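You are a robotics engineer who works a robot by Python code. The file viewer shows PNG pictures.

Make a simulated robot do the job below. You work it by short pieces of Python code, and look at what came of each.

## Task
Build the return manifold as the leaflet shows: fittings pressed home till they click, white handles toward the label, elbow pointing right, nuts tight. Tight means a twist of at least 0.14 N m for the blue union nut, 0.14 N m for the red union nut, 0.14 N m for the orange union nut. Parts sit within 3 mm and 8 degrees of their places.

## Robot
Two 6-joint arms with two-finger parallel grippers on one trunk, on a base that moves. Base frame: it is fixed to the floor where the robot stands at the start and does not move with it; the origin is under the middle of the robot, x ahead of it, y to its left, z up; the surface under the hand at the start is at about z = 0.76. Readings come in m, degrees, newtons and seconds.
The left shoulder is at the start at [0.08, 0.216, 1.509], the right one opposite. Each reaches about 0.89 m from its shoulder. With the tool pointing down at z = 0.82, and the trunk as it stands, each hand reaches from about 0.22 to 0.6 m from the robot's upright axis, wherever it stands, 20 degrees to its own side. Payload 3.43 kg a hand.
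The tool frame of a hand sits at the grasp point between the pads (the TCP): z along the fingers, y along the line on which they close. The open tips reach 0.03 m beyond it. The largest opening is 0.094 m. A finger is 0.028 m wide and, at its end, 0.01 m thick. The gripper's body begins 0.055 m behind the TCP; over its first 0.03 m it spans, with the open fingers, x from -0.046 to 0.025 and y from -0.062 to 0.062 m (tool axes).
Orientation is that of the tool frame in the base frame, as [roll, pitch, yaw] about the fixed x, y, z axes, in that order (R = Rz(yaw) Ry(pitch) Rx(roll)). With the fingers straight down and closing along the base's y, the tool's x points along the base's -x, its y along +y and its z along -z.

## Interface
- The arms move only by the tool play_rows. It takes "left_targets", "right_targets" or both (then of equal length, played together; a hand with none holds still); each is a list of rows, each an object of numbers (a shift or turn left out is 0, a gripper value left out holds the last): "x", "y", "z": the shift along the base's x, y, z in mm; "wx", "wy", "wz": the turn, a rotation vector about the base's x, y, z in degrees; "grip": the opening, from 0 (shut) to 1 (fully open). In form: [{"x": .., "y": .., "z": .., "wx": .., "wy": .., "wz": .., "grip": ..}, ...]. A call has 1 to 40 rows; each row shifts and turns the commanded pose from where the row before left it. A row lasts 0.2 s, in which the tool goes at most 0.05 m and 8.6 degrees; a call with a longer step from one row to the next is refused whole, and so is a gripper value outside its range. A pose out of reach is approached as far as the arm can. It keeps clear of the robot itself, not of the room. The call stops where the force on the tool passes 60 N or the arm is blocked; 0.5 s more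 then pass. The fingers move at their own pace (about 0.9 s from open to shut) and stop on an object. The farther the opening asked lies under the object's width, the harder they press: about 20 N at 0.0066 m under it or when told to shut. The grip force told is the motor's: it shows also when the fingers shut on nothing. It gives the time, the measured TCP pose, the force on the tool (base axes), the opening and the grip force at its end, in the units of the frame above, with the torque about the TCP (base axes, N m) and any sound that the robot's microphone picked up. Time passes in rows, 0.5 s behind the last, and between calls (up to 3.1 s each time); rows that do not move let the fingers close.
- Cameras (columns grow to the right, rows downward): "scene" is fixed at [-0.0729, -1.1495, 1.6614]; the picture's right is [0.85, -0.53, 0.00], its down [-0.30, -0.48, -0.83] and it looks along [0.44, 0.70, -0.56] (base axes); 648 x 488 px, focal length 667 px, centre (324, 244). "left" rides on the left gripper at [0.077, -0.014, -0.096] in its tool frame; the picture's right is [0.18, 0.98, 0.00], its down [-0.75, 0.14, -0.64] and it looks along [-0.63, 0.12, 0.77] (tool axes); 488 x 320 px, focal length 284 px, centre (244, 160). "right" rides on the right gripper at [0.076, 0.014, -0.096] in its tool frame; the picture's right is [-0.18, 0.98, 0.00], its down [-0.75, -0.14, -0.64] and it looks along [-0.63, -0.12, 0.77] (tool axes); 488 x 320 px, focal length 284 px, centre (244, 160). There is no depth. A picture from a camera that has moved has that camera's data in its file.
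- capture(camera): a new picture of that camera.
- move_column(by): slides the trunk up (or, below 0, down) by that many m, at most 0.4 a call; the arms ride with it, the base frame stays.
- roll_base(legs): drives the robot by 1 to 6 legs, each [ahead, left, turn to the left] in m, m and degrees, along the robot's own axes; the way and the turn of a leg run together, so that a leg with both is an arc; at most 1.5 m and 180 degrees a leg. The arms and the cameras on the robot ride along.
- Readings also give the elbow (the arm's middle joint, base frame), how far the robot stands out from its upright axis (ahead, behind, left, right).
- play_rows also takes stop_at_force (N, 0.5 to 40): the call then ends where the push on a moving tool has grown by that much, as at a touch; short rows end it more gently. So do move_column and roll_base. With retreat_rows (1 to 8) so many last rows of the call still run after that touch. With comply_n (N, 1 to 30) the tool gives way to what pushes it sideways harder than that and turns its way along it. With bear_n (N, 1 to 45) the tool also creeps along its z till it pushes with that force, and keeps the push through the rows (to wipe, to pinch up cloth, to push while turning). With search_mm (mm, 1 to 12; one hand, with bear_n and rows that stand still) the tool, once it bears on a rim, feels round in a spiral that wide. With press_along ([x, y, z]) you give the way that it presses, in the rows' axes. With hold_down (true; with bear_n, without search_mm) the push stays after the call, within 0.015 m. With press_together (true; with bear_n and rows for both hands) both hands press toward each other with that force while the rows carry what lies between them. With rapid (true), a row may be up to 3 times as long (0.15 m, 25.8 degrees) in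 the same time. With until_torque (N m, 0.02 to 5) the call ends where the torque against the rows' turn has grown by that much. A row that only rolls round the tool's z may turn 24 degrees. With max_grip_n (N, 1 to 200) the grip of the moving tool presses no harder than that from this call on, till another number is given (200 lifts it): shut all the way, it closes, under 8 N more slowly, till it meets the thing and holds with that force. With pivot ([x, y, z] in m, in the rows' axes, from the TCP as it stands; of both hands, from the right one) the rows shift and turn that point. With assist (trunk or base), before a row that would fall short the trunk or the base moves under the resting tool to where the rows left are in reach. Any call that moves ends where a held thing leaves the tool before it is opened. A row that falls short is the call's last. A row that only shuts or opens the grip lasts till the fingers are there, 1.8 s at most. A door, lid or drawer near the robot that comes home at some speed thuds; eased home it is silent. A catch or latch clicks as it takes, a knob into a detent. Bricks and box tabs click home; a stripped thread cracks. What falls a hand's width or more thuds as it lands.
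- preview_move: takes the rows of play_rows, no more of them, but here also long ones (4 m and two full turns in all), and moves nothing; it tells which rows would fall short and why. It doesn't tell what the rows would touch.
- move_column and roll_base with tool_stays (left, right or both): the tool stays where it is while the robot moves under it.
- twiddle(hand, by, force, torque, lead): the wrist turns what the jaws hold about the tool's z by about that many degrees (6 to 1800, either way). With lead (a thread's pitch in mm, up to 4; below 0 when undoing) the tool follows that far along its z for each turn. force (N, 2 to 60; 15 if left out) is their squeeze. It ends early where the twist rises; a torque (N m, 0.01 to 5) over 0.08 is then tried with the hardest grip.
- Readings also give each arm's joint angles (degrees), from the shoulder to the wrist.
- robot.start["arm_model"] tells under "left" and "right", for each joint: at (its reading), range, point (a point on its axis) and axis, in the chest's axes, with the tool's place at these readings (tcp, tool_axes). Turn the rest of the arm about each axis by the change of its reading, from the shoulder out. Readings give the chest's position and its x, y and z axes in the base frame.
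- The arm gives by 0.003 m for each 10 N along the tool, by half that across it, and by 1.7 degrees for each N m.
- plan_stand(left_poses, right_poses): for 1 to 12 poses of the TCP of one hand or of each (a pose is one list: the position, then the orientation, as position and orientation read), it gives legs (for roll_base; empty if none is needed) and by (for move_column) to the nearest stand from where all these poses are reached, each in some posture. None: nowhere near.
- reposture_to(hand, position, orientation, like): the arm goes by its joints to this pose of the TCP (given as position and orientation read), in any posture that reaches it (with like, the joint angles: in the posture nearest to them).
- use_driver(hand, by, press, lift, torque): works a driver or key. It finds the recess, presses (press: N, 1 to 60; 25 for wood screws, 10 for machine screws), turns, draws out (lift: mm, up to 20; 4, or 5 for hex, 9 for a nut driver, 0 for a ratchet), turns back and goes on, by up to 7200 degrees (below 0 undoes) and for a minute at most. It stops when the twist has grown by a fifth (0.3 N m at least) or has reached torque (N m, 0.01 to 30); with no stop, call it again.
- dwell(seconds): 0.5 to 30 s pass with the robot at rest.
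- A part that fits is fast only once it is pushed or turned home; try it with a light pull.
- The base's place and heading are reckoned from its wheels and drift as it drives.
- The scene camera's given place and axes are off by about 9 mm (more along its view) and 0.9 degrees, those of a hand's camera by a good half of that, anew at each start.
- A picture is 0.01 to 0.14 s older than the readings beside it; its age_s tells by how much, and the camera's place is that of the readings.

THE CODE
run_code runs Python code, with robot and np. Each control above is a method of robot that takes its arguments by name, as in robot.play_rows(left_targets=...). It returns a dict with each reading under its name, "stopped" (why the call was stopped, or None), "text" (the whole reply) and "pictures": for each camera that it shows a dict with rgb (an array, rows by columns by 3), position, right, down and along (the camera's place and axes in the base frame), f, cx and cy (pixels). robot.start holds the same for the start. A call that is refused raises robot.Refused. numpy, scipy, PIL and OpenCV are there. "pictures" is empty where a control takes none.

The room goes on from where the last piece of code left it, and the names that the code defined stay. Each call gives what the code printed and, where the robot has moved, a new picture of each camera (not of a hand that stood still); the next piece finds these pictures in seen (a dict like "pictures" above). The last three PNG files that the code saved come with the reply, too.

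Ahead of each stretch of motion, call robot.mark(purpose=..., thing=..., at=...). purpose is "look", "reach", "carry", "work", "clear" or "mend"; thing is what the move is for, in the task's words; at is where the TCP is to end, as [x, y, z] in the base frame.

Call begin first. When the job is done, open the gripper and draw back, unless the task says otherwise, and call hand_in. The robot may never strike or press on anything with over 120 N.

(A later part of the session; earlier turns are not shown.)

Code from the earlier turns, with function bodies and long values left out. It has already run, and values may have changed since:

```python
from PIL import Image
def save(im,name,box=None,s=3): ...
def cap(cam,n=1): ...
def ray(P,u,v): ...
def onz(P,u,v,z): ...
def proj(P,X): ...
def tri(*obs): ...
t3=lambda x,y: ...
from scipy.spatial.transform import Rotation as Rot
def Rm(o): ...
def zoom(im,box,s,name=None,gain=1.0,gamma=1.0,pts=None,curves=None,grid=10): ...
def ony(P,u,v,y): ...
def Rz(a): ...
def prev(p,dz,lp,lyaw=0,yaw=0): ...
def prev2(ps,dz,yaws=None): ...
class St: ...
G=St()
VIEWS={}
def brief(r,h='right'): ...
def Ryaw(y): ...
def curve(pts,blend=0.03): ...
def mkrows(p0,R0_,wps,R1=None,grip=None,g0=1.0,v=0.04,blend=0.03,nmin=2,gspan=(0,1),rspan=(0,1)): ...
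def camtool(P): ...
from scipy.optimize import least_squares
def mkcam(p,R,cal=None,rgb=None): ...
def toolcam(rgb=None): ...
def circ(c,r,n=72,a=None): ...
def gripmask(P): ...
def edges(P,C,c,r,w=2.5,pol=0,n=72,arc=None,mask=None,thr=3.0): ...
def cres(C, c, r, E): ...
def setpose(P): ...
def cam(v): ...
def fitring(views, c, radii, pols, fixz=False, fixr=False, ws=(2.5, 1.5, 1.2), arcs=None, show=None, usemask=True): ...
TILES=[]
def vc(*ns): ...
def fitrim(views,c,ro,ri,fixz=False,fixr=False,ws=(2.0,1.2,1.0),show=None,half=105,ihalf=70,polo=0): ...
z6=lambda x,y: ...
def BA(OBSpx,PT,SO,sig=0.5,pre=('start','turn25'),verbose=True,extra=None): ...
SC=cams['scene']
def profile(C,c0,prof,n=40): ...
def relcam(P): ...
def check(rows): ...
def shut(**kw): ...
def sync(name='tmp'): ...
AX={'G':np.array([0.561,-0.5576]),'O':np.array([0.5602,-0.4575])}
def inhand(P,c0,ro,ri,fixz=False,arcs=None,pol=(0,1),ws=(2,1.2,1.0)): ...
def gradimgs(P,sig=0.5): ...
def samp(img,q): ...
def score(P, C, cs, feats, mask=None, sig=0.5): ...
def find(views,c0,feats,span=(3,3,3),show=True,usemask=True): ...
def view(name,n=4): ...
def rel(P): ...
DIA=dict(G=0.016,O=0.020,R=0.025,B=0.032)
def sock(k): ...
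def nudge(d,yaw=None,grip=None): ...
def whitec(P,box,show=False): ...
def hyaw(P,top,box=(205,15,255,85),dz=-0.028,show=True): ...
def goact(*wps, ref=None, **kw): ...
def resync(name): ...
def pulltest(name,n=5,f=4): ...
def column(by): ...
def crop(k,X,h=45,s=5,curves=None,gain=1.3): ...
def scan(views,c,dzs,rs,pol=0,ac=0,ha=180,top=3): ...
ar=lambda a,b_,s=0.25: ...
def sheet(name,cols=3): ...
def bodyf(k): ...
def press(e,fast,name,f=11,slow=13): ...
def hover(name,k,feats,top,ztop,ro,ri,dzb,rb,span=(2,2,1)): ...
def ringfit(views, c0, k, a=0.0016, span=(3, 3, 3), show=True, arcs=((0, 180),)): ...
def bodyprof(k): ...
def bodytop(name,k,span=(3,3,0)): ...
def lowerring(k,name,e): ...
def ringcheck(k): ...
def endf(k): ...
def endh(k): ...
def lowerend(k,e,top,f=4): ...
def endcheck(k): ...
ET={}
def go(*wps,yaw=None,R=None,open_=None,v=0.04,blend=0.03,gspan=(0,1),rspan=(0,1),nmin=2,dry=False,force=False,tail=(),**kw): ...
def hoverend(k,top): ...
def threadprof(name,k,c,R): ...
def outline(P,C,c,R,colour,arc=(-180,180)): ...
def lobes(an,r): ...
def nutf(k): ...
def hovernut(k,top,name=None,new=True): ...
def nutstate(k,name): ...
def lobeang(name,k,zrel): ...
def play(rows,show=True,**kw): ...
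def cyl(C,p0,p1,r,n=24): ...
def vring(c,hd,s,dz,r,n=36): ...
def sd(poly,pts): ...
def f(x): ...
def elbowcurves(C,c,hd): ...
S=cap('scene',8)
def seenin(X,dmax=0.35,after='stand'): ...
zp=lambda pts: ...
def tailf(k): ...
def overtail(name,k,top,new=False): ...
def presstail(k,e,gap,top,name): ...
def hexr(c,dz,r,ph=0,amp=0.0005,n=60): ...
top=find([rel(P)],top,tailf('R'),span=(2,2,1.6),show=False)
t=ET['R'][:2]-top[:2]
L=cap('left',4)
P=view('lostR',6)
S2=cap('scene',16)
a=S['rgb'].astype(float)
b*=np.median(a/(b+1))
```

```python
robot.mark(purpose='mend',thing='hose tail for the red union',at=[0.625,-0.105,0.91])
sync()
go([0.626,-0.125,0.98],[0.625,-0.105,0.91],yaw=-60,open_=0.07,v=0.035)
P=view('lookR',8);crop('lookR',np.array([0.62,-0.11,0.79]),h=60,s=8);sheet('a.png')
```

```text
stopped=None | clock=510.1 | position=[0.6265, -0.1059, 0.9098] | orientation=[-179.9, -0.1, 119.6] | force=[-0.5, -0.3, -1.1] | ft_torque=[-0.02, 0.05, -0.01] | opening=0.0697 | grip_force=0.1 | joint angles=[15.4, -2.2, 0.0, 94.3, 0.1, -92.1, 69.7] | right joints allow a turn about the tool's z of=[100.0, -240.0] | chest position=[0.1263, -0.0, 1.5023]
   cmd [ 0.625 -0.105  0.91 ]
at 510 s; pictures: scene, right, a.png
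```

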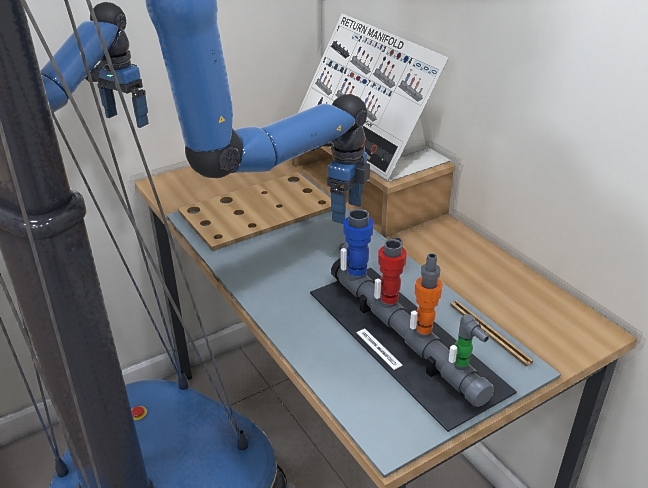

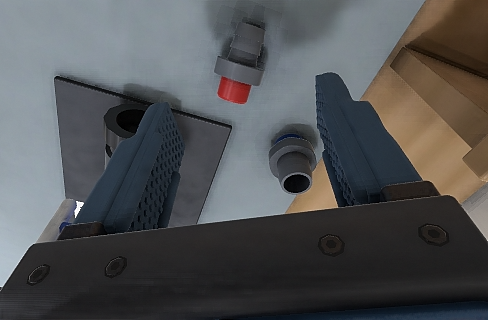

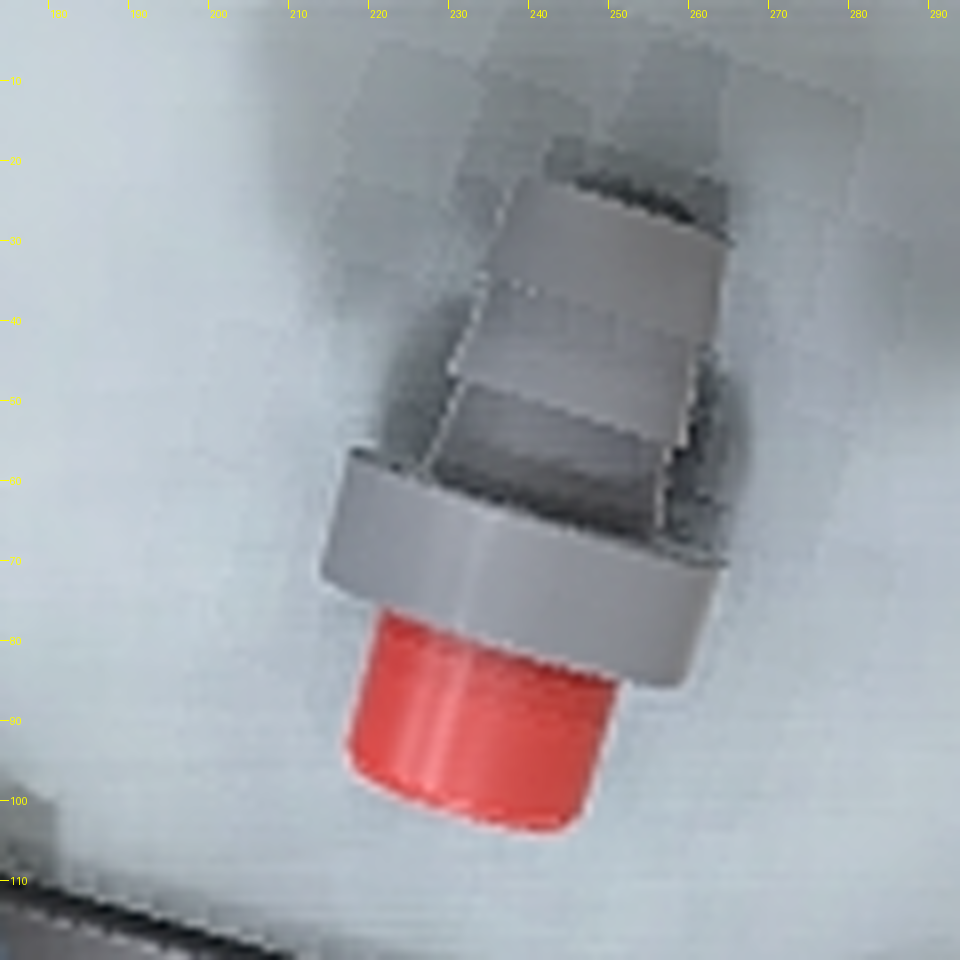

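```python
C=cam('lookR');P=VIEWS['lookR']
zp=lambda pts:np.array([[174+x/8,0+y/8] for x,y in pts])
def axv(hd,el):return np.array([np.cos(hd)*np.cos(el),np.sin(hd)*np.cos(el),np.sin(el)])
def aring(c,a,s,r,n=72,amp=0,ph=0):
    u=np.cross([0,0,1.],a) if abs(a[2])<0.9 else np.cross([0,1.,0],a);u/=np.linalg.norm(u);w=np.cross(a,u);t=np.linspace(0,2*np.pi,n,endpoint=False);q=r+amp*np.cos(6*(t-ph))
    return c+a*s+q[:,None]*(np.outer(np.cos(t),u)+np.outer(np.sin(t),w))
# c: collar centre, a: toward the spigot
D=dict(spig=zp([(378,610),(360,690),(347,750),(380,790),(450,818),(540,833),(580,820),(600,750),(620,690)]),
       col=zp([(350,450),(335,515),(322,575),(726,567),(705,630),(682,685),(640,687)]),
       tip=zp([(516,180),(560,180),(620,194),(690,222),(732,240)]),r1=zp([(482,277),(720,342)]),r2=zp([(449,370),(688,446)]))
def f(x,free=False):
    c=x[:3];a=axv(x[3],x[4]);rb,s1,s2,ph=x[5:9]
    o=list(sd(proj(C,np.r_[aring(c,a,0,0.0124),aring(c,a,0.021,0.0124),aring(c,a,0.022,0.0115)]),D['spig']))
    o+=list(sd(proj(C,np.r_[aring(c,a,-0.006,0.0189,amp=0.0005,ph=ph),aring(c,a,0.006,0.0189,amp=0.0005,ph=ph)]),D['col']))
    o+=list(sd(proj(C,np.r_[aring(c,a,-0.0335,0.0102),aring(c,a,-0.0245,rb)]),D['tip']))
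    o+=list(sd(proj(C,aring(c,a,s1,rb)),D['r1']))+list(sd(proj(C,aring(c,a,s2,rb)),D['r2']))
    low=min(aring(c,a,-0.006,0.0189,amp=0.0005,ph=ph)[:,2].min(),aring(c,a,0.006,0.0189,amp=0.0005,ph=ph)[:,2].min())
    return np.r_[o,(low-0.7705)*2000,ph*0.1]
for el in(0,0.3):
    s=least_squares(f,[0.63,-0.11,0.789,np.radians(-80),el,0.012,-0.0245,-0.0155,0.0],x_scale=[1e-3]*3+[.02,.02]+[1e-3]*3+[.1]);print(np.round(s.x,4),np.degrees(s.x[3:5]),round(s.cost,2))
LY=s.x;c0=LY[:3];a0=axv(*LY[3:5])
def tailc(C,c,a,k='R',ph=0):
    d=(DIA[k]-0.025)/2
    return [proj(C,aring(c,a,s_,r_+d,36,amp=am,ph=ph)) for s_,r_,am in((0.022,0.012,0),(0.006,0.0189,0.0005),(-0.006,0.0189,0.0005),(-0.0155,0.012,0),(-0.0245,0.012,0),(-0.0335,0.0102,0))]
crop('lookR',c0,h=55,s=8,curves=lambda C:tailc(C,c0,a0));TILES.append(zoom(S2['rgb'],(325,225,385,280),14,gain=1.5,gamma=0.8,curves=tailc(SC,c0,a0)));sheet('a.png')
print('tip low',aring(c0,a0,-0.0335,0.0102)[:,2].min(),aring(c0,a0,-0.0245,0.012)[:,2].min())
for j in robot.start['arm_model']['right']['joints'] if 'joints' in robot.start['arm_model']['right'] else [robot.start['arm_model']['right']]:print(j)
```

```text
[ 0.6274 -0.1208  0.7908 -1.5487  0.3167 -0.0169 -0.0247 -0.0156  0.7   ] [-88.736  18.148] 1.81
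[ 0.6274 -0.1208  0.7908 -1.5485  0.3181 -0.0159 -0.0247 -0.0157 -0.3455] [-88.7201  18.2271] 1.81
tip low 0.7706085348139731 0.7717139137247297
{'at': [5.35, -1.24, 0.0, 110.01, 0.0, -108.77, -5.35], 'range': [[-107.0, 107.0], [-66.0, 124.0], [0.0, 0.0], [2.0, 147.0], [-164.0, 164.0], [-115.0, 115.0], [-172.0, 172.0]], 'point': [[0.0797, -0.2156, 0.1021], [0.0798, -0.2156, 0.0002], [0.0774, -0.2154, -0.1085], [0.1089, -0.2183, -0.3629], [0.2165, -0.2284, -0.3652], [0.4201, -0.2475, -0.2957], [0.4201, -0.2475, -0.3657]], 'axis': [[0.0002, 0.0, -1.0], [-0.0932, -0.9956, 0.0], [0.0, 0.0, 0.0], [-0.0932, -0.9956, 0.0], [0.9427, -0.0883, 0.3219], [-0.0933, -0.9956, 0.0001], [0.0001, -0.0001, -1.0]], 'slides': [False, False, False, False, False, False, False], 'tcp': [0.4201, -0.2475, -0.5007], 'tool_axes': [[-1.0, 0.0001, -0.0001], [0.0001, 1.0, -0.0001], [0.0001, -0.0001, -1.0]]}
at 510 s; pictures: a.png
```

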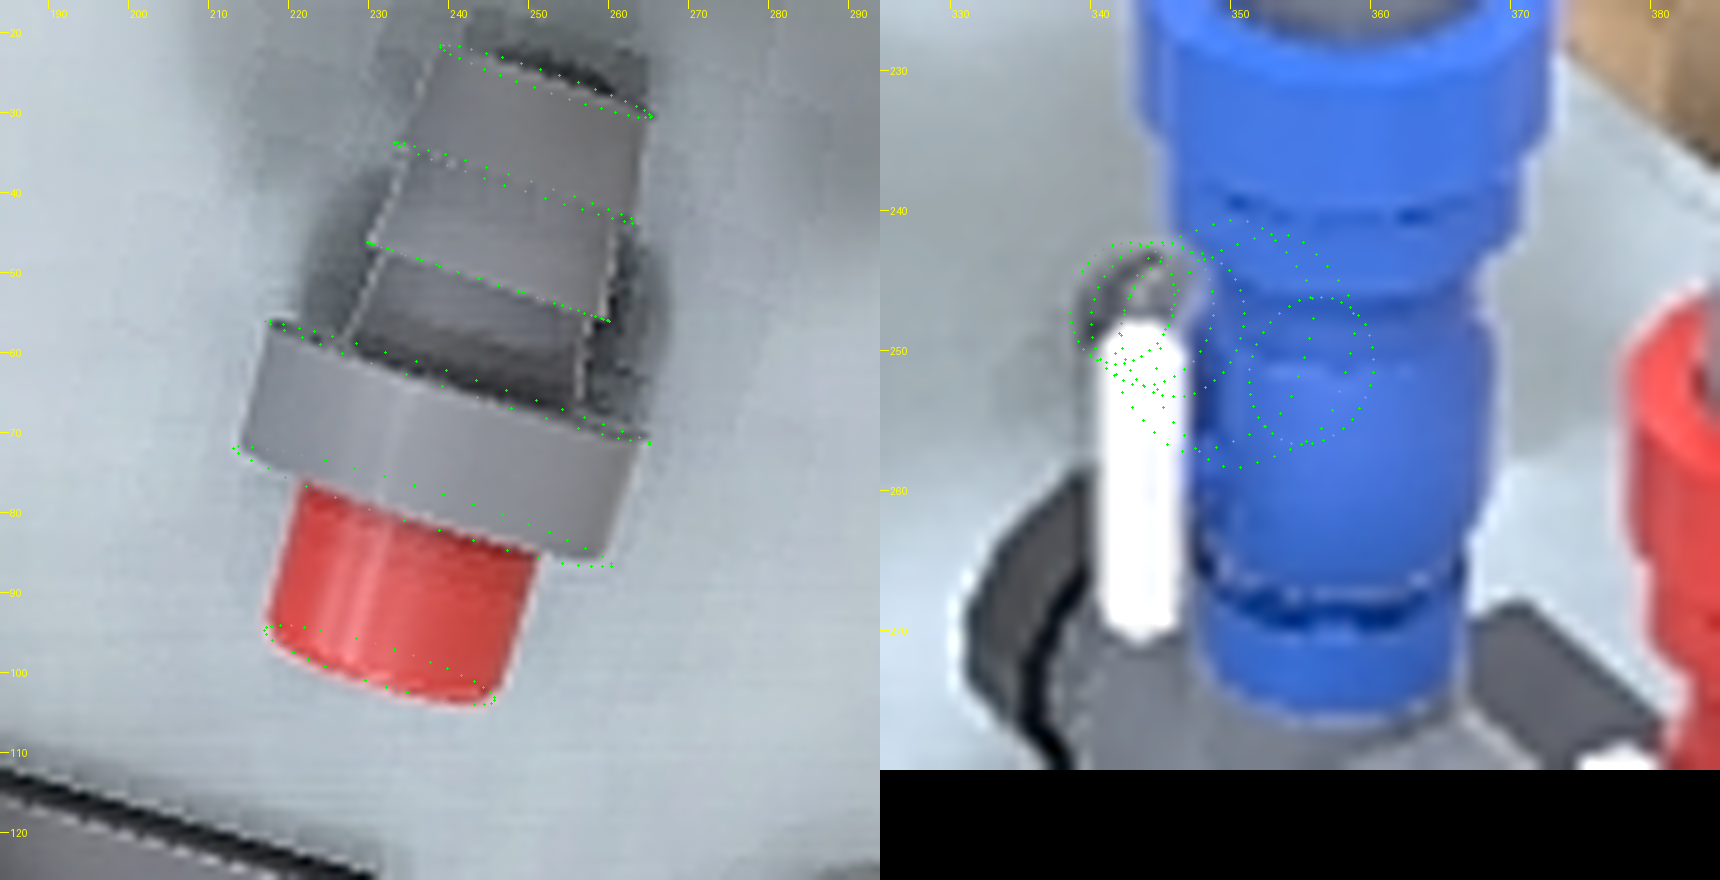

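```python
AM=robot.start['arm_model']['right']
def fk(q,ch=None):
    r=G.last;cp=np.array(r['chest position']) if ch is None else ch;A=np.array(r['chest axes']).T
    R=np.eye(3);t=np.zeros(3);pts=[]
    for j in range(7):
        ax=np.array(AM['axis'][j]);p=np.array(AM['point'][j]);pts.append(cp+A@(R@p+t))
        if np.linalg.norm(ax)<0.5:continue
        Q=Rot.from_rotvec(ax/np.linalg.norm(ax)*np.radians(q[j]-AM['at'][j])).as_matrix();t=R@(p-Q@p)+t;R=R@Q
    return cp+A@(R@np.array(AM['tcp'])+t),A@R@np.array(AM['tool_axes']).T,pts
def ik(p,R,q0):
    idx=[0,1,3,4,5,6]
    def f(x):
        q=np.zeros(7);q[idx]=x;a,b,_=fk(q);return np.r_[(a-p)*1000,Rot.from_matrix(b@R.T).as_rotvec(degrees=True)*3]
    s=least_squares(f,np.array(q0)[idx]);q=np.zeros(7);q[idx]=s.x;return q,np.abs(s.fun).max()
q=np.array(G.last['right_joint angles']);p_,R_,_=fk(q);print(p_,VIEWS['lookR']['pose0'],Rot.from_matrix(R_@VIEWS['lookR']['R0'].T).as_rotvec(degrees=True))
hd=np.degrees(LY[3]);el=np.degrees(LY[4])
def Rtilt(yaw,tilt):   # tilt>0: fingers lean away from the camera's side (camera low)
    return Ryaw(yaw)@Rot.from_rotvec([0,-tilt,0],degrees=True).as_matrix()
for al in(30,35,38,42):
    R1=Rtilt(hd,al);zt=(0.7705+0.0015+0.03*np.cos(np.radians(al))+0.014*np.sin(np.radians(al))-c0[2]-0.0015*np.sin(np.radians(al)))/np.cos(np.radians(al))
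    p1=c0-R1@np.array([0.0015,0,zt]);q1,e1=ik(p1,R1,q);print('alpha',al,'z',np.round(R1[:,2],2),'x',np.round(R1[:,0],2),'zt',round(zt,4),p1,np.round(q1),round(e1,1))
    be=90+el-al
    for yw in(195,205,215):
        R2=Rtilt(yw,-be);p2=np.r_[ET['R'][:2],0.9625+0.008]-R2@np.array([0.0015,0,zt]);q2,e2=ik(p2,R2,[70,0,0,90,60,-60,100]);print('    ',yw,np.round(R2[:,2],2),'axis',np.round(R2@R1.T@a0,2),np.round(q2),round(e2,1),'elbow',np.round(fk(q2)[2][3],3))
```

```text
[ 0.6264 -0.1056  0.9087] [ 0.6265 -0.1053  0.9097] [ 0.0303 -0.045   0.0572]
alpha 30 z [ 0.01 -0.5  -0.87] x [-0.02  0.87 -0.5 ] zt 0.0155 [ 0.6273 -0.1143  0.805 ] [  1.   9.   0.  55. -28. -79. 122.] 0.0
     195 [ 0.95  0.25 -0.2 ] axis [ 0. -0. -1.] [100. -12.   0.  85.  79. -87.  74.] 0.0 elbow [ 0.28  -0.124  1.14 ]
     205 [ 0.89  0.41 -0.2 ] axis [ 0. -0. -1.] [100.  -6.   0.  80.  76. -96.  72.] 0.0 elbow [ 0.289 -0.16   1.138]
     215 [ 0.8   0.56 -0.2 ] axis [ 0. -0. -1.] [  98.   -0.    0.   74.   73. -104.   70.] 0.0 elbow [ 0.299 -0.195  1.14 ]
alpha 35 z [ 0.01 -0.57 -0.82] x [-0.02  0.82 -0.57] zt 0.0158 [ 0.6272 -0.1129  0.8046] [ -2.  12.   0.  49. -32. -80. 126.] 0.0
     195 [ 0.92  0.25 -0.29] axis [ 0. -0. -1.] [100. -13.   0.  90.  74. -86.  77.] 0.0 elbow [ 0.277 -0.118  1.141]
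     205 [ 0.87  0.4  -0.29] axis [ 0. -0. -1.] [ 99.  -7.   0.  85.  72. -95.  75.] 0.0 elbow [ 0.286 -0.152  1.138]
     215 [ 0.78  0.55 -0.29] axis [ 0. -0. -1.] [  97.   -2.    0.   79.   69. -103.   72.] 0.0 elbow [ 0.297 -0.187  1.139]
alpha 38 z [ 0.01 -0.62 -0.79] x [-0.02  0.79 -0.62] zt 0.0159 [ 0.6272 -0.1121  0.8043] [ -3.  14.   0.  45. -34. -80. 129.] 0.0
     195 [ 0.91  0.24 -0.34] axis [ 0. -0. -1.] [ 99. -14.   0.  93.  71. -85.  80.] 0.0 elbow [ 0.276 -0.114  1.142]
     205 [ 0.85  0.4  -0.34] axis [ 0. -0. -1.] [ 98.  -8.   0.  88.  69. -94.  77.] 0.0 elbow [ 0.285 -0.148  1.139]
     215 [ 0.77  0.54 -0.34] axis [ 0. -0. -1.] [  97.   -3.    0.   82.   67. -102.   74.] 0.0 elbow [ 0.296 -0.182  1.139]
alpha 42 z [ 0.01 -0.67 -0.74] x [-0.02  0.74 -0.67] zt 0.016 [ 0.6272 -0.1112  0.8037] [ -4.  18.   0.  37. -37. -80. 133.] 0.0
     195 [ 0.88  0.24 -0.4 ] axis [ 0. -0. -1.] [ 97. -14.   0.  96.  67. -84.  83.] 0.0 elbow [ 0.273 -0.111  1.142]
     205 [ 0.83  0.39 -0.4 ] axis [ 0. -0. -1.] [ 97.  -9.   0.  91.  65. -93.  80.] 0.0 elbow [ 0.283 -0.144  1.139]
     215 [ 0.75  0.52 -0.4 ] axis [ 0. -0. -1.] [  96.   -3.    0.   86.   64. -101.   76.] 0.0 elbow [ 0.294 -0.177  1.139]
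at 510 s; pictures: none, as the robot has not moved
```

```python
al=38;R1=Rtilt(hd,al);p1=c0-R1@np.array([0.0015,0,0.0159])
robot.mark(purpose='mend',thing='hose tail for the red union',at=[float(v) for v in p1])
go(p1+[0,0.012,0.05],p1+[0,0,0.007],R=R1,open_=0.058,v=0.025,rspan=(0,0.8),tail=(2,1))
P=view('gtR3',8);C=cam('gtR3');print(P['pose0'],Rot.from_matrix(P['R0']@R1.T).as_rotvec(degrees=True))
crop('gtR3',c0+[0,0.01,0],h=70,s=7,curves=lambda C:tailc(C,c0,a0));sheet('a.png')
```

```text
stopped=None | clock=512.7 | position=[0.6273, -0.1129, 0.8101] | orientation=[179.9, 37.6, 91.1] | force=[-0.5, 0.1, -0.1] | ft_torque=[0.03, -0.01, 0.02] | opening=0.0575 | grip_force=0.1 | joint angles=[-2.7, 13.0, 0.0, 48.3, -33.6, -81.8, 127.5] | right joints allow a turn about the tool's z of=[40.0, -300.0] | chest position=[0.1266, 0.0002, 1.5023]
   cmd [ 0.6272 -0.1122  0.8112]
[ 0.6276 -0.1122  0.8111] [ 0.3919 -0.0478 -0.0976]
at 513 s; pictures: scene, right, a.png
```

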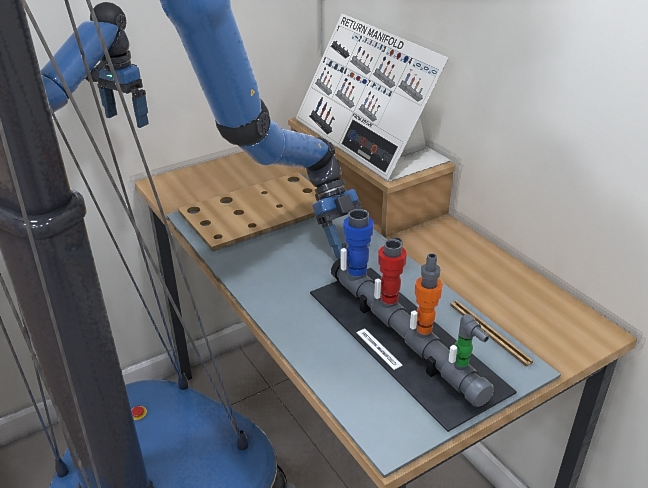

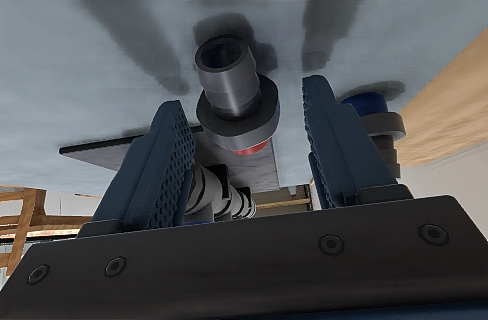

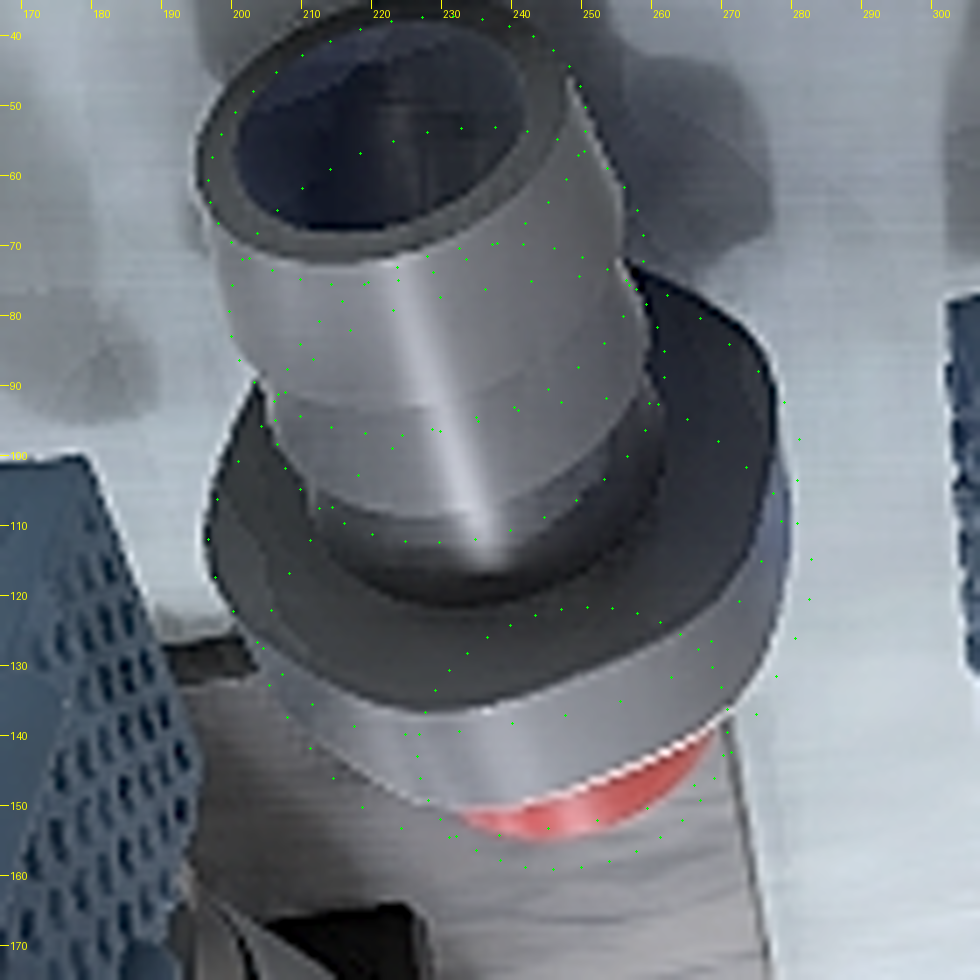

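```python
zq=lambda pts:np.array([[167+x/7,35+y/7] for x,y in pts])
D2=dict(bore=zq([(236,165),(260,100),(420,20),(500,40),(526,90),(500,150),(430,205),(340,231),(270,215)]),outer=zq([(196,170),(215,95),(222,225),(300,262),(400,252),(500,200),(560,125)]),
 ctop=zq([(207,545),(235,440),(240,610),(330,690),(430,712),(520,697),(640,648),(730,590),(772,480),(775,390),(735,312),(650,270)]),cbot=zq([(330,760),(430,803),(530,805),(640,765),(740,700),(785,600),(790,520)]),sp=zq([(480,828),(560,840),(640,822),(700,770)]))
def res2(C,c,a,ph,D2,rc=0.0189,sb=0.006):
    return np.r_[sd(proj(C,aring(c,a,-0.0335,0.008)),D2['bore']),sd(proj(C,aring(c,a,-0.0335,0.0102)),D2['outer']),sd(proj(C,aring(c,a,-0.006,rc,amp=0.0005,ph=ph)),D2['ctop']),sd(proj(C,aring(c,a,sb,rc,amp=0.0005,ph=ph)),D2['cbot'])]
C1=cam('lookR');C2=cam('gtR3')
def f(x):
    c=x[:3];a=axv(x[3],x[4]);ph,rc,sb=x[5:8]
    o=list(sd(proj(C1,np.r_[aring(c,a,0,0.0124),aring(c,a,0.021,0.0124),aring(c,a,0.022,0.0115)]),D['spig']))
    o+=list(sd(proj(C1,np.r_[aring(c,a,-0.006,rc,amp=0.0005,ph=ph),aring(c,a,sb,rc,amp=0.0005,ph=ph)]),D['col']))
    o+=list(sd(proj(C1,np.r_[aring(c,a,-0.0335,0.0102),aring(c,a,-0.0245,0.0118)]),D['tip']))
    return np.r_[np.array(o)*0.7,res2(C2,c,a,ph,D2,rc,sb)]
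best=min((least_squares(f,np.r_[LY[:5],ph,0.0189,0.006],x_scale=[1e-3]*3+[.02,.02,.1,1e-3,1e-3]) for ph in(0,0.35,0.7)),key=lambda s:s.cost);x=best.x
print(np.round(x,4),np.degrees(x[3:6]),round(best.cost,1));c1=x[:3];a1=axv(x[3],x[4]);PH=x[5]
print('lowest',aring(c1,a1,-0.006,x[6],amp=0.0005,ph=PH)[:,2].min(),aring(c1,a1,-0.0335,0.0102)[:,2].min())
P=VIEWS['gtR3'];print('collar in tool',P['R0'].T@(c1-P['pose0']),'axis in tool',P['R0'].T@a1)
crop('gtR3',c0+[0,0.01,0],h=70,s=7,curves=lambda C:tailc(C,c1,a1,ph=PH));sheet('a.png')
```

```text
[ 0.6271 -0.1215  0.7885 -1.5309  0.3095 -0.2937  0.019   0.0055] [-87.712   17.7322 -16.8251] 7.9
lowest 0.7683002975227008 0.7685657023911029
collar in tool [ 0.0064 -0.0007  0.0236] axis in tool [-0.9403  0.0187  0.3399]
at 513 s; pictures: a.png
```

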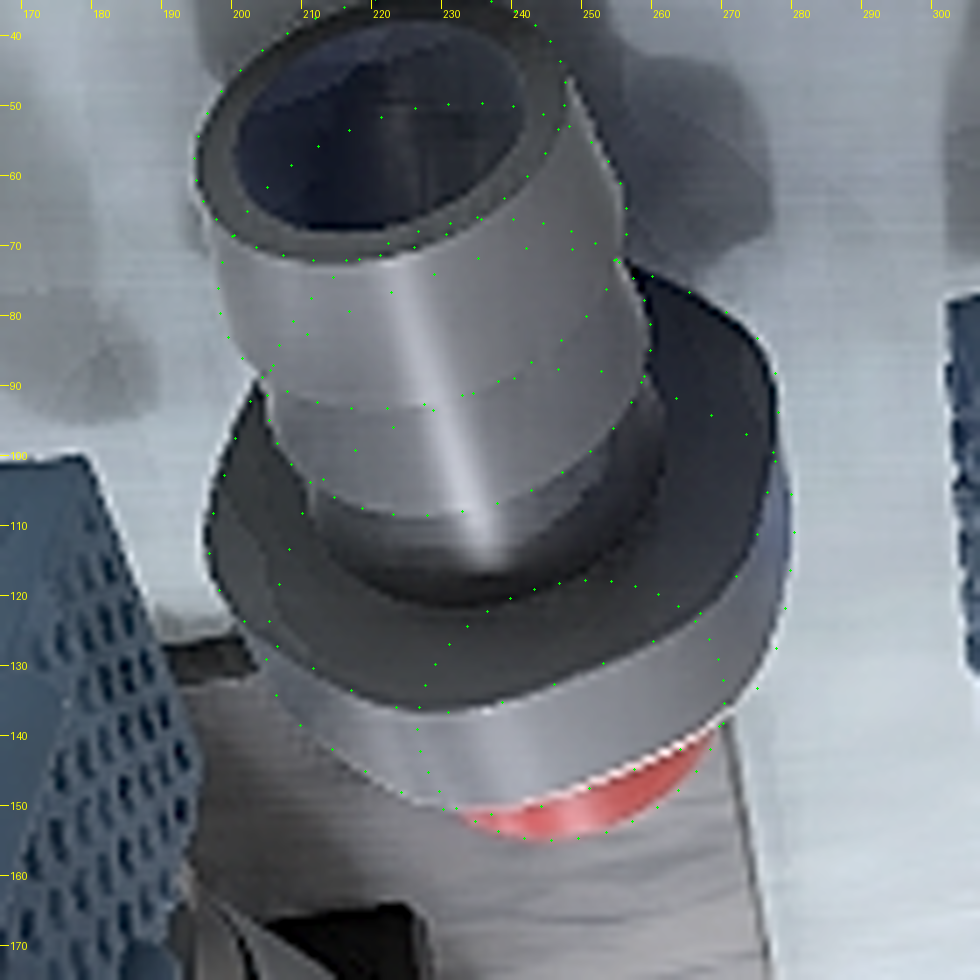

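```python
r=play([dict(x=-0.5,y=-0.2,z=-3.0,wz=1.1),dict(z=-3.0),dict(z=-2.0),dict(z=-1.0)],stop_at_force=3)
assert not r['stopped']
play([dict(grip=0.0)])
if G.last['right_grip_force']<15: shut()
P=view('gtR4',6)
play([dict(z=z) for z in(3,6,9,8,4)])
P=view('gtR5',8)
def inhand(P,c,a,ph,k='R',show=True,span=2.0,free_ph=True):
    # c, a in tool axes; fit by edge strength
    from scipy.optimize import minimize
    T=rel(P)[1];R0=P['R0'];m=gripmask(P);d=(DIA[k]-0.025)/2
    def rings(x):
        cc=R0@(c+x[:3]/1000);aa=R0@(Rot.from_rotvec([0,x[3],x[4]] if abs(a[0])>0.7 else [x[4],x[3],0],degrees=True).as_matrix()@a);p=ph+np.radians(x[5])
        return cc,aa,p
    def pts(x):
        cc,aa,p=rings(x);return [(proj(T,aring(cc,aa,s_,r_+d,90,amp=am,ph=p)),s_) for s_,r_,am in((-0.0335,0.008,0),(-0.0335,0.0102,0),(-0.006,0.019,0.0005),(0.0055,0.019,0.0005))]
    Q0=pts(np.zeros(6));cc,aa,_=rings(np.zeros(6))
    hullb=np.r_[proj(T,aring(cc,aa,-0.0335,0.0102+d)),proj(T,aring(cc,aa,-0.0245,0.0125+d)),proj(T,aring(cc,aa,-0.0155,0.0125+d))]
    ok=[~m[np.clip(q[:,1].astype(int),0,319),np.clip(q[:,0].astype(int),0,487)] for q,_ in Q0];ok[0][:]=True;ok[1][:]=True
    ok[2]&=sd(hullb,Q0[2][0])>2;ok[3]&=(sd(Q0[2][0],Q0[3][0])>3)&(sd(hullb,Q0[3][0])>2)
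    x=np.zeros(6)
    for sig in(span,1.0,0.6):
        gx,gy=gradimgs(P,sig)
        def cost(x):
            t=0
            for (q,_),o in zip(pts(x),ok):
                tg=np.roll(q,-1,0)-np.roll(q,1,0);tg/=np.linalg.norm(tg,axis=1)[:,None];g=samp(gx,q)*tg[:,1:2]-samp(gy,q)*tg[:,0:1];t+=(np.sqrt(np.linalg.norm(g,axis=1)+1)*o).sum()
            return -t
        x=minimize(cost,x,method='Nelder-Mead',options=dict(initial_simplex=x+np.r_[np.zeros((1,6)),np.diag([.7,.7,.7,1.5,1.5,5.])*sig/2],xatol=0.01,fatol=0.01,maxfev=2500)).x
    cc,aa,p=rings(x)
    if show:
        q=np.concatenate([q for q,_ in pts(x)]);x0,y0=np.maximum(q.min(0)-14,0).astype(int);x1,y1=(q.max(0)+18).astype(int)
        TILES.append(zoom(P['rgb'],(x0,y0,x1,y1),6,gain=1.6,gamma=0.7,curves=[q[o][::2] for (q,_),o in zip(pts(x),ok)]))
    return R0.T@cc,R0.T@aa,p
P4=VIEWS['gtR4'];ct,at,ph=inhand(P4,np.array([0.0012,0,0.0167]),np.array([-0.9403,0,0.3403]),PH,span=3);print(ct,at,np.degrees(ph))
ct,at,ph=inhand(P,ct,at,ph);print(ct,at,np.degrees(ph));sheet('a.png')
```

```text
stopped=None | clock=513.8 | position=[0.6265, -0.1138, 0.802] | orientation=[179.9, 37.6, 92.0] | force=[-0.3, 0.5, 0.1] | ft_torque=[-0.01, 0.02, 0.01] | opening=0.0575 | grip_force=0.1 | joint angles=[-2.8, 13.8, 0.0, 45.1, -34.2, -79.4, 128.2] | right joints allow a turn about the tool's z of=[40.0, -300.0] | chest position=[0.1265, 0.0002, 1.5023]
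   cmd [ 0.6267 -0.1124  0.8022]
stopped=None | clock=515.0 | position=[0.6265, -0.1137, 0.8024] | orientation=[179.9, 37.7, 92.3] | force=[-0.3, 1.3, 0.8] | mean force=[-0.16, -0.21, 0.37] | ft_torque=[-0.03, 0.0, 0.03] | opening=0.0372 | grip_force=19.8 | joint angles=[-2.8, 13.8, 0.0, 45.2, -34.3, -79.4, 128.1] | right joints allow a turn about the tool's z of=[40.0, -300.0] | chest position=[0.1263, 0.0001, 1.5023]
   cmd [ 0.6267 -0.1124  0.8022]
stopped=None | clock=516.5 | position=[0.6282, -0.1144, 0.8319] | orientation=[-180.0, 37.6, 92.3] | force=[0.0, 0.1, 1.1] | ft_torque=[0.02, 0.04, 0.02] | opening=0.0372 | grip_force=19.7 | joint angles=[-2.7, 9.7, 0.0, 57.3, -33.7, -86.0, 123.4] | right joints allow a turn about the tool's z of=[40.0, -290.0] | chest position=[0.1265, 0.0002, 1.5023]
   cmd [ 0.6267 -0.1124  0.8322]
[0.0021 0.0002 0.0164] [-0.9323 -0.0089  0.3616] -16.361645871111307
[0.002  0.0002 0.0163] [-0.9335 -0.0077  0.3583] -17.26228451544619
at 516 s; pictures: scene, right, a.png
```

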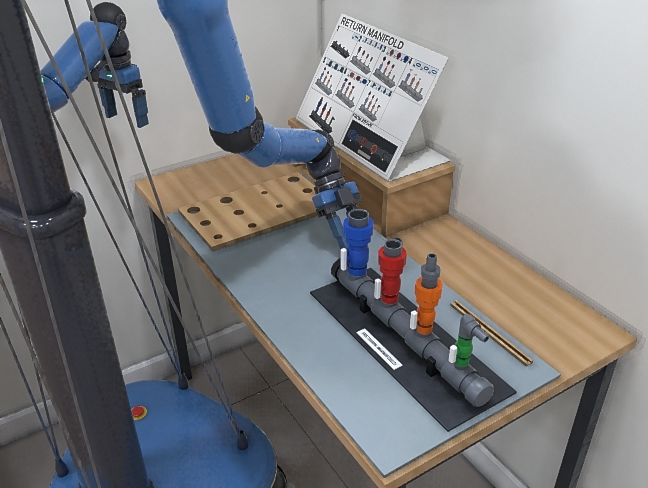

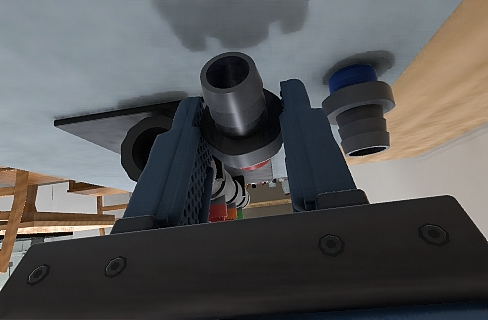

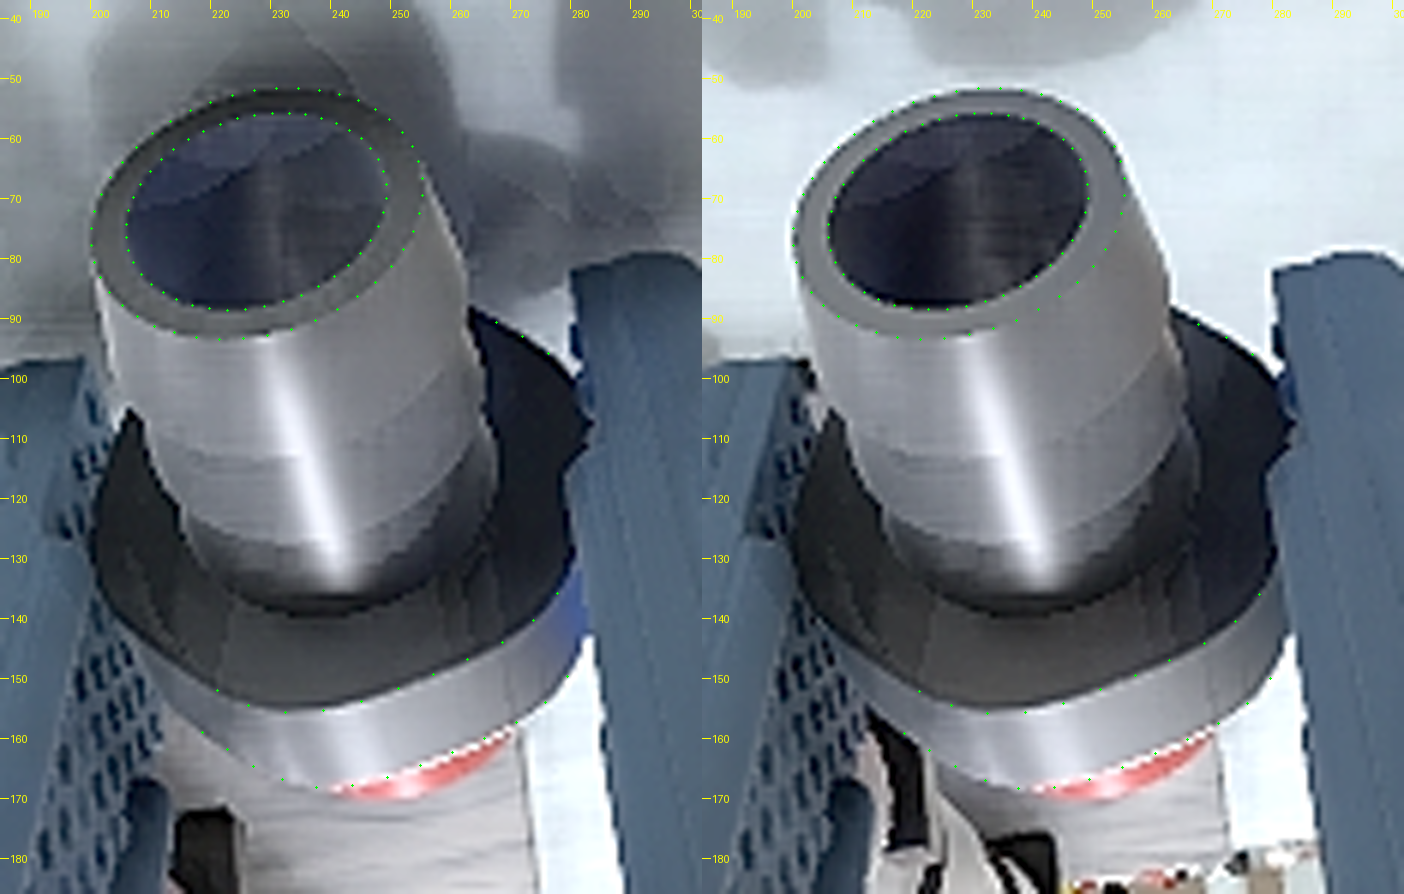

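```python
from scipy.interpolate import PchipInterpolator
def keyrows(keys,v=0.028,w=6.5):
    K=np.array(keys,float);d=np.maximum(np.linalg.norm(np.diff(K[:,:3],axis=0),axis=1)/v,np.linalg.norm(np.diff(K[:,3:],axis=0),axis=1)/w);s=np.r_[0,np.cumsum(d)];F=PchipInterpolator(s,K)
    n=int(np.ceil(s[-1]))+3;ww=np.array([min(1,(i+0.7)/2.7,(n-i-0.3)/2.7) for i in range(n)]);u=np.cumsum(ww)/ww.sum()*s[-1]
    p,R=G.p.copy(),G.R.copy();rows=[];poses=[]
    for k in F(u):
        Rn=Rtilt(k[3],k[4]);a=Rot.from_matrix(Rn@R.T).as_rotvec(degrees=True);dd=(k[:3]-p)*1000
        rows.append(dict(zip(('x','y','z','wx','wy','wz'),map(float,np.r_[dd,a]))));p,R=k[:3],Rn;poses.append((p,R))
    return rows,poses
def boxpts(x,y,z,n=7):return np.stack(np.meshgrid(np.linspace(*x,n),np.linspace(*y,n+4),np.linspace(*z,n),indexing='ij'),-1).reshape(-1,3)
def handpts(o):return np.r_[boxpts((-.014,.014),(o/2,o/2+.02),(-.055,.03)),boxpts((-.014,.014),(-o/2-.02,-o/2),(-.055,.03)),boxpts((-.046,.025),(-.062,.062),(-.085,-.055)),boxpts((-.065,.04),(-.05,.05),(-.2,-.085)),boxpts((.04,.105),(-.02,.045),(-.13,-.085))]
OB=[('B',0.02,0.970),('B',0.031,0.951),('R',0.0165,0.963),('R',0.027,0.944),('O',0.010,1.001),('O',0.017,0.973),('O',0.024,0.94),('G',0.013,0.936)]
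def clear(pts,skip=()):
    best=(9,None)
    for k,r,zt in OB:
        if k in skip:continue
        h=np.linalg.norm(pts[:,:2]-AX[k],axis=1)-r;v=pts[:,2]-zt;d=np.where((h>0)&(v>0),np.hypot(h,v),np.maximum(h,v)).min()
        if d<best[0]:best=(round(float(d),3),k)
    return best
be=np.degrees(np.arctan2(-at[0],at[2]));YW=-154;R2=Rtilt(YW,-be);print(be,R2@at)
pH=ET['R']+[0,0,0.022+0.006]-R2@ct;print('hover',pH)
keys=[np.r_[G.p,-87.6,38],[0.63,-0.12,0.93,-95,15],[0.635,-0.17,1.0,-110,-10],[0.625,-0.26,1.028,-128,-38],[0.58,-0.335,1.028,-147,-62],np.r_[pH+[0,0,0.02],YW,-be],np.r_[pH+[0,0,0.003],YW,-be]]
rows,poses=keyrows(keys);rows+=[dict(z=-2.0),dict(z=-1.0)]
q=np.array(G.last['right_joint angles']);tp=np.r_[aring(ct,at,0.022,0.0125,12),aring(ct,at,0.006,0.019,12),aring(ct,at,-0.0335,0.012,12)]
for (p,R),rw in zip(poses,rows):
    q,e_=ik(p,R,q);print(np.round(p,3),np.round(q),'hand',clear(p+handpts(0.038)@R.T),'part',clear(p+tp@R.T),round(np.linalg.norm([rw[k] for k in('wx','wy','wz')]),1))
print(check(rows))
```

```text
69.00191521448413 [-0.0034  0.007  -1.    ]
hover [ 0.5468 -0.3596  0.9945]
[ 0.627 -0.112  0.84 ] [ -2.   8.   0.  61. -33. -88. 122.] hand (0.073, 'B') part (0.083, 'B') 1.6
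[ 0.627 -0.113  0.857] [ -1.   6.   0.  70. -29. -90. 118.] hand (0.074, 'B') part (0.084, 'B') 3.8
[ 0.628 -0.114  0.884] [  2.   3.   0.  80. -25. -94. 114.] hand (0.076, 'B') part (0.084, 'B') 6.1
[ 0.629 -0.117  0.907] [  6.   1.   0.  88. -20. -97. 111.] hand (0.077, 'B') part (0.084, 'B') 6.0
[ 0.63  -0.12   0.928] [  9.   0.   0.  94. -15. -99. 109.] hand (0.078, 'B') part (0.083, 'B') 6.0
[ 0.631 -0.125  0.946] [  13.   -0.    0.   98.  -10. -101.  108.] hand (0.077, 'B') part (0.081, 'B') 5.9
[ 0.632 -0.133  0.963] [  17.   -1.    0.  103.   -5. -103.  107.] hand (0.073, 'B') part (0.075, 'B') 6.0
[ 0.634 -0.145  0.978] [  22.   -1.    0.  106.    0. -105.  106.] hand (0.068, 'B') part (0.068, 'B') 6.1
[ 0.635 -0.158  0.991] [  27.   -2.    0.  109.    5. -105.  106.] hand (0.062, 'B') part (0.063, 'B') 6.1
[ 0.635 -0.171  1.   ] [  32.   -2.    0.  110.   10. -106.  106.] hand (0.057, 'B') part (0.059, 'B') 6.1
[ 0.635 -0.185  1.008] [  37.   -3.    0.  112.   16. -105.  105.] hand (0.052, 'B') part (0.055, 'B') 6.0
[ 0.633 -0.201  1.015] [  43.   -3.    0.  112.   21. -105.  104.] hand (0.048, 'B') part (0.051, 'B') 6.0
[ 0.632 -0.218  1.021] [  49.   -4.    0.  112.   26. -104.  103.] hand (0.042, 'B') part (0.047, 'B') 6.0
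[ 0.629 -0.235  1.025] [  55.   -4.    0.  112.   32. -104.  102.] hand (0.036, 'B') part (0.045, 'B') 6.0
[ 0.626 -0.252  1.028] [  60.   -4.    0.  111.   37. -103.  101.] hand (0.033, 'B') part (0.045, 'B') 6.0
[ 0.623 -0.268  1.028] [  65.   -5.    0.  109.   42. -101.  100.] hand (0.032, 'B') part (0.045, 'B') 6.0
[ 0.617 -0.283  1.028] [  70.   -5.    0.  108.   46. -100.   98.] hand (0.032, 'B') part (0.047, 'B') 6.0
[ 0.609 -0.298  1.028] [ 75.  -6.   0. 107.  51. -99.  96.] hand (0.032, 'B') part (0.05, 'B') 6.1
[ 0.599 -0.312  1.028] [ 80.  -7.   0. 105.  56. -98.  94.] hand (0.035, 'B') part (0.053, 'R') 6.0
[ 0.587 -0.327  1.028] [ 85.  -8.   0. 103.  60. -97.  92.] hand (0.032, 'O') part (0.044, 'R') 6.0
[ 0.571 -0.343  1.027] [ 91.  -9.   0. 101.  64. -97.  89.] hand (0.023, 'O') part (0.037, 'R') 6.4
[ 0.548 -0.359  1.018] [ 98.  -9.   0.  97.  68. -98.  85.] hand (0.031, 'R') part (0.028, 'R') 6.4
[ 0.547 -0.36   1.005] [ 98.  -9.   0.  95.  68. -97.  83.] hand (0.019, 'R') part (0.016, 'R') 0.4
[ 0.547 -0.36   0.997] [ 98.  -9.   0.  93.  68. -96.  81.] hand (0.011, 'R') part (0.008, 'R') 0.0
None
at 516 s; pictures: scene
```

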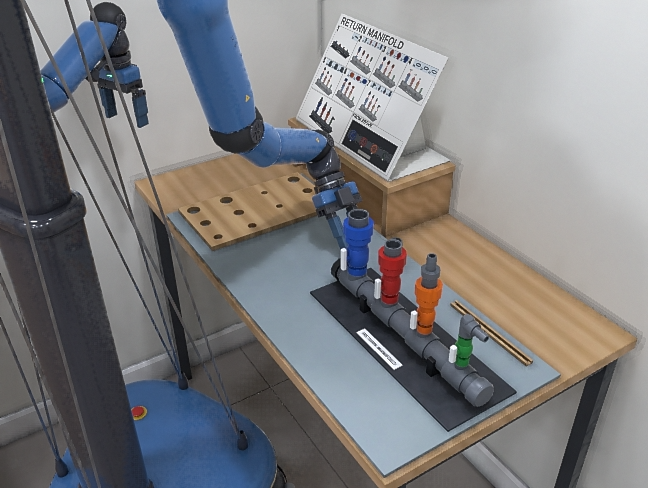

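```python
robot.mark(purpose='carry',thing='hose tail for the red union',at=[float(v) for v in pH])
play(rows)
P=view('overtR',8);C=cam('overtR')
ct2,at2,ph2=inhand(P,ct,at,0,show=False);print(ct2,at2)
```

```text
stopped=stopped in row 15 (right hand): the held thing left the tool; the commanded pose is now the measured one | clock=519.8 | position=[0.6308, -0.2283, 1.0255] | orientation=[180.0, -28.7, 58.3] | force=[-0.5, 0.0, 0.5] | ft_torque=[0.02, 0.01, -0.01] | opening=0.0 | grip_force=15.0 | joint angles=[52.3, -3.8, 0.0, 112.3, 29.6, -104.1, 102.8] | right joints allow a turn about the tool's z of=[70.0, -270.0] | chest position=[0.1269, 0.0009, 1.5037] | heard=thud | stopped in row 15 (right hand)=the held thing left the tool; the commanded pose is now the measured one
   cmd [ 0.5468 -0.3596  0.9945]
stopped=stopped in row 15 (right hand): the held thing left the tool; the commanded pose is now the measured one | clock=519.8 | position=[0.6308, -0.2283, 1.0255] | orientation=[180.0, -28.7, 58.3] | force=[-0.5, 0.0, 0.5] | ft_torque=[0.02, 0.01, -0.01] | opening=0.0 | grip_force=15.0 | joint angles=[52.3, -3.8, 0.0, 112.3, 29.6, -104.1, 102.8] | right joints allow a turn about the tool's z of=[70.0, -270.0] | chest position=[0.1269, 0.0009, 1.5037] | heard=thud | stopped in row 15 (right hand)=the held thing left the tool; the commanded pose is now the measured one
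Traceback (most recent call last):
  File "code160", line 2, in <module>
    play(rows)
    ~~~~^^^^^^
  File "code104", line 10, in play
    sync();brief(r);raise RuntimeError('move cut short')
                    ^^^^^^^^^^^^^^^^^^^^^^^^^^^^^^^^^^^^
RuntimeError: move cut short
at 520 s; pictures: scene, right
```

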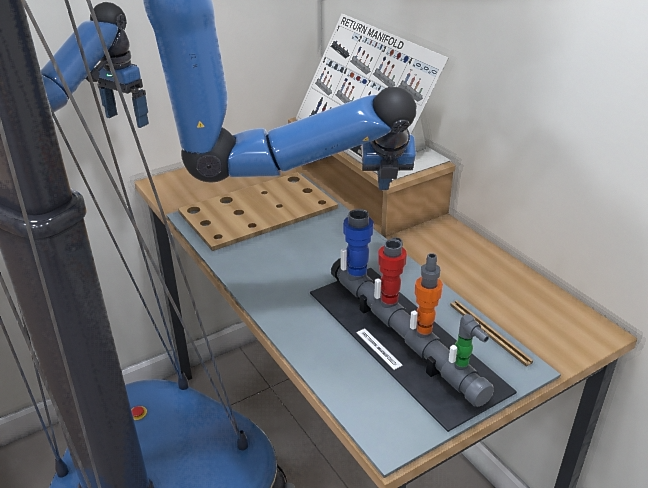

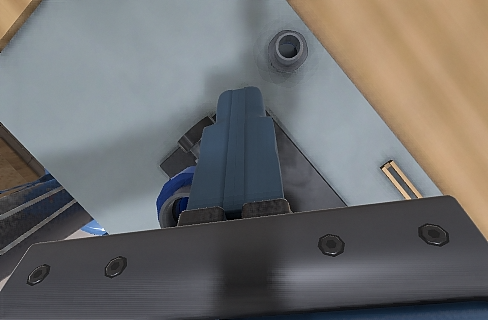

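```python
S3=cap('scene',12);Image.fromarray(S3['rgb']).resize((1620,1220),Image.BICUBIC).save('a.png')
P=view('lostR2',8);zoom(P['rgb'],(0,0,488,260),3,'b.png',gain=1.5,gamma=0.8,grid=50)
a=S['rgb'].astype(float);b=S3['rgb'].astype(float);b*=np.median(a/(b+1));Image.fromarray(np.clip(np.abs(a-b)*4,0,255).astype(np.uint8)).resize((1296,976)).save('c.png')
```

```text
at 520 s; pictures: a.png, b.png, c.png
```

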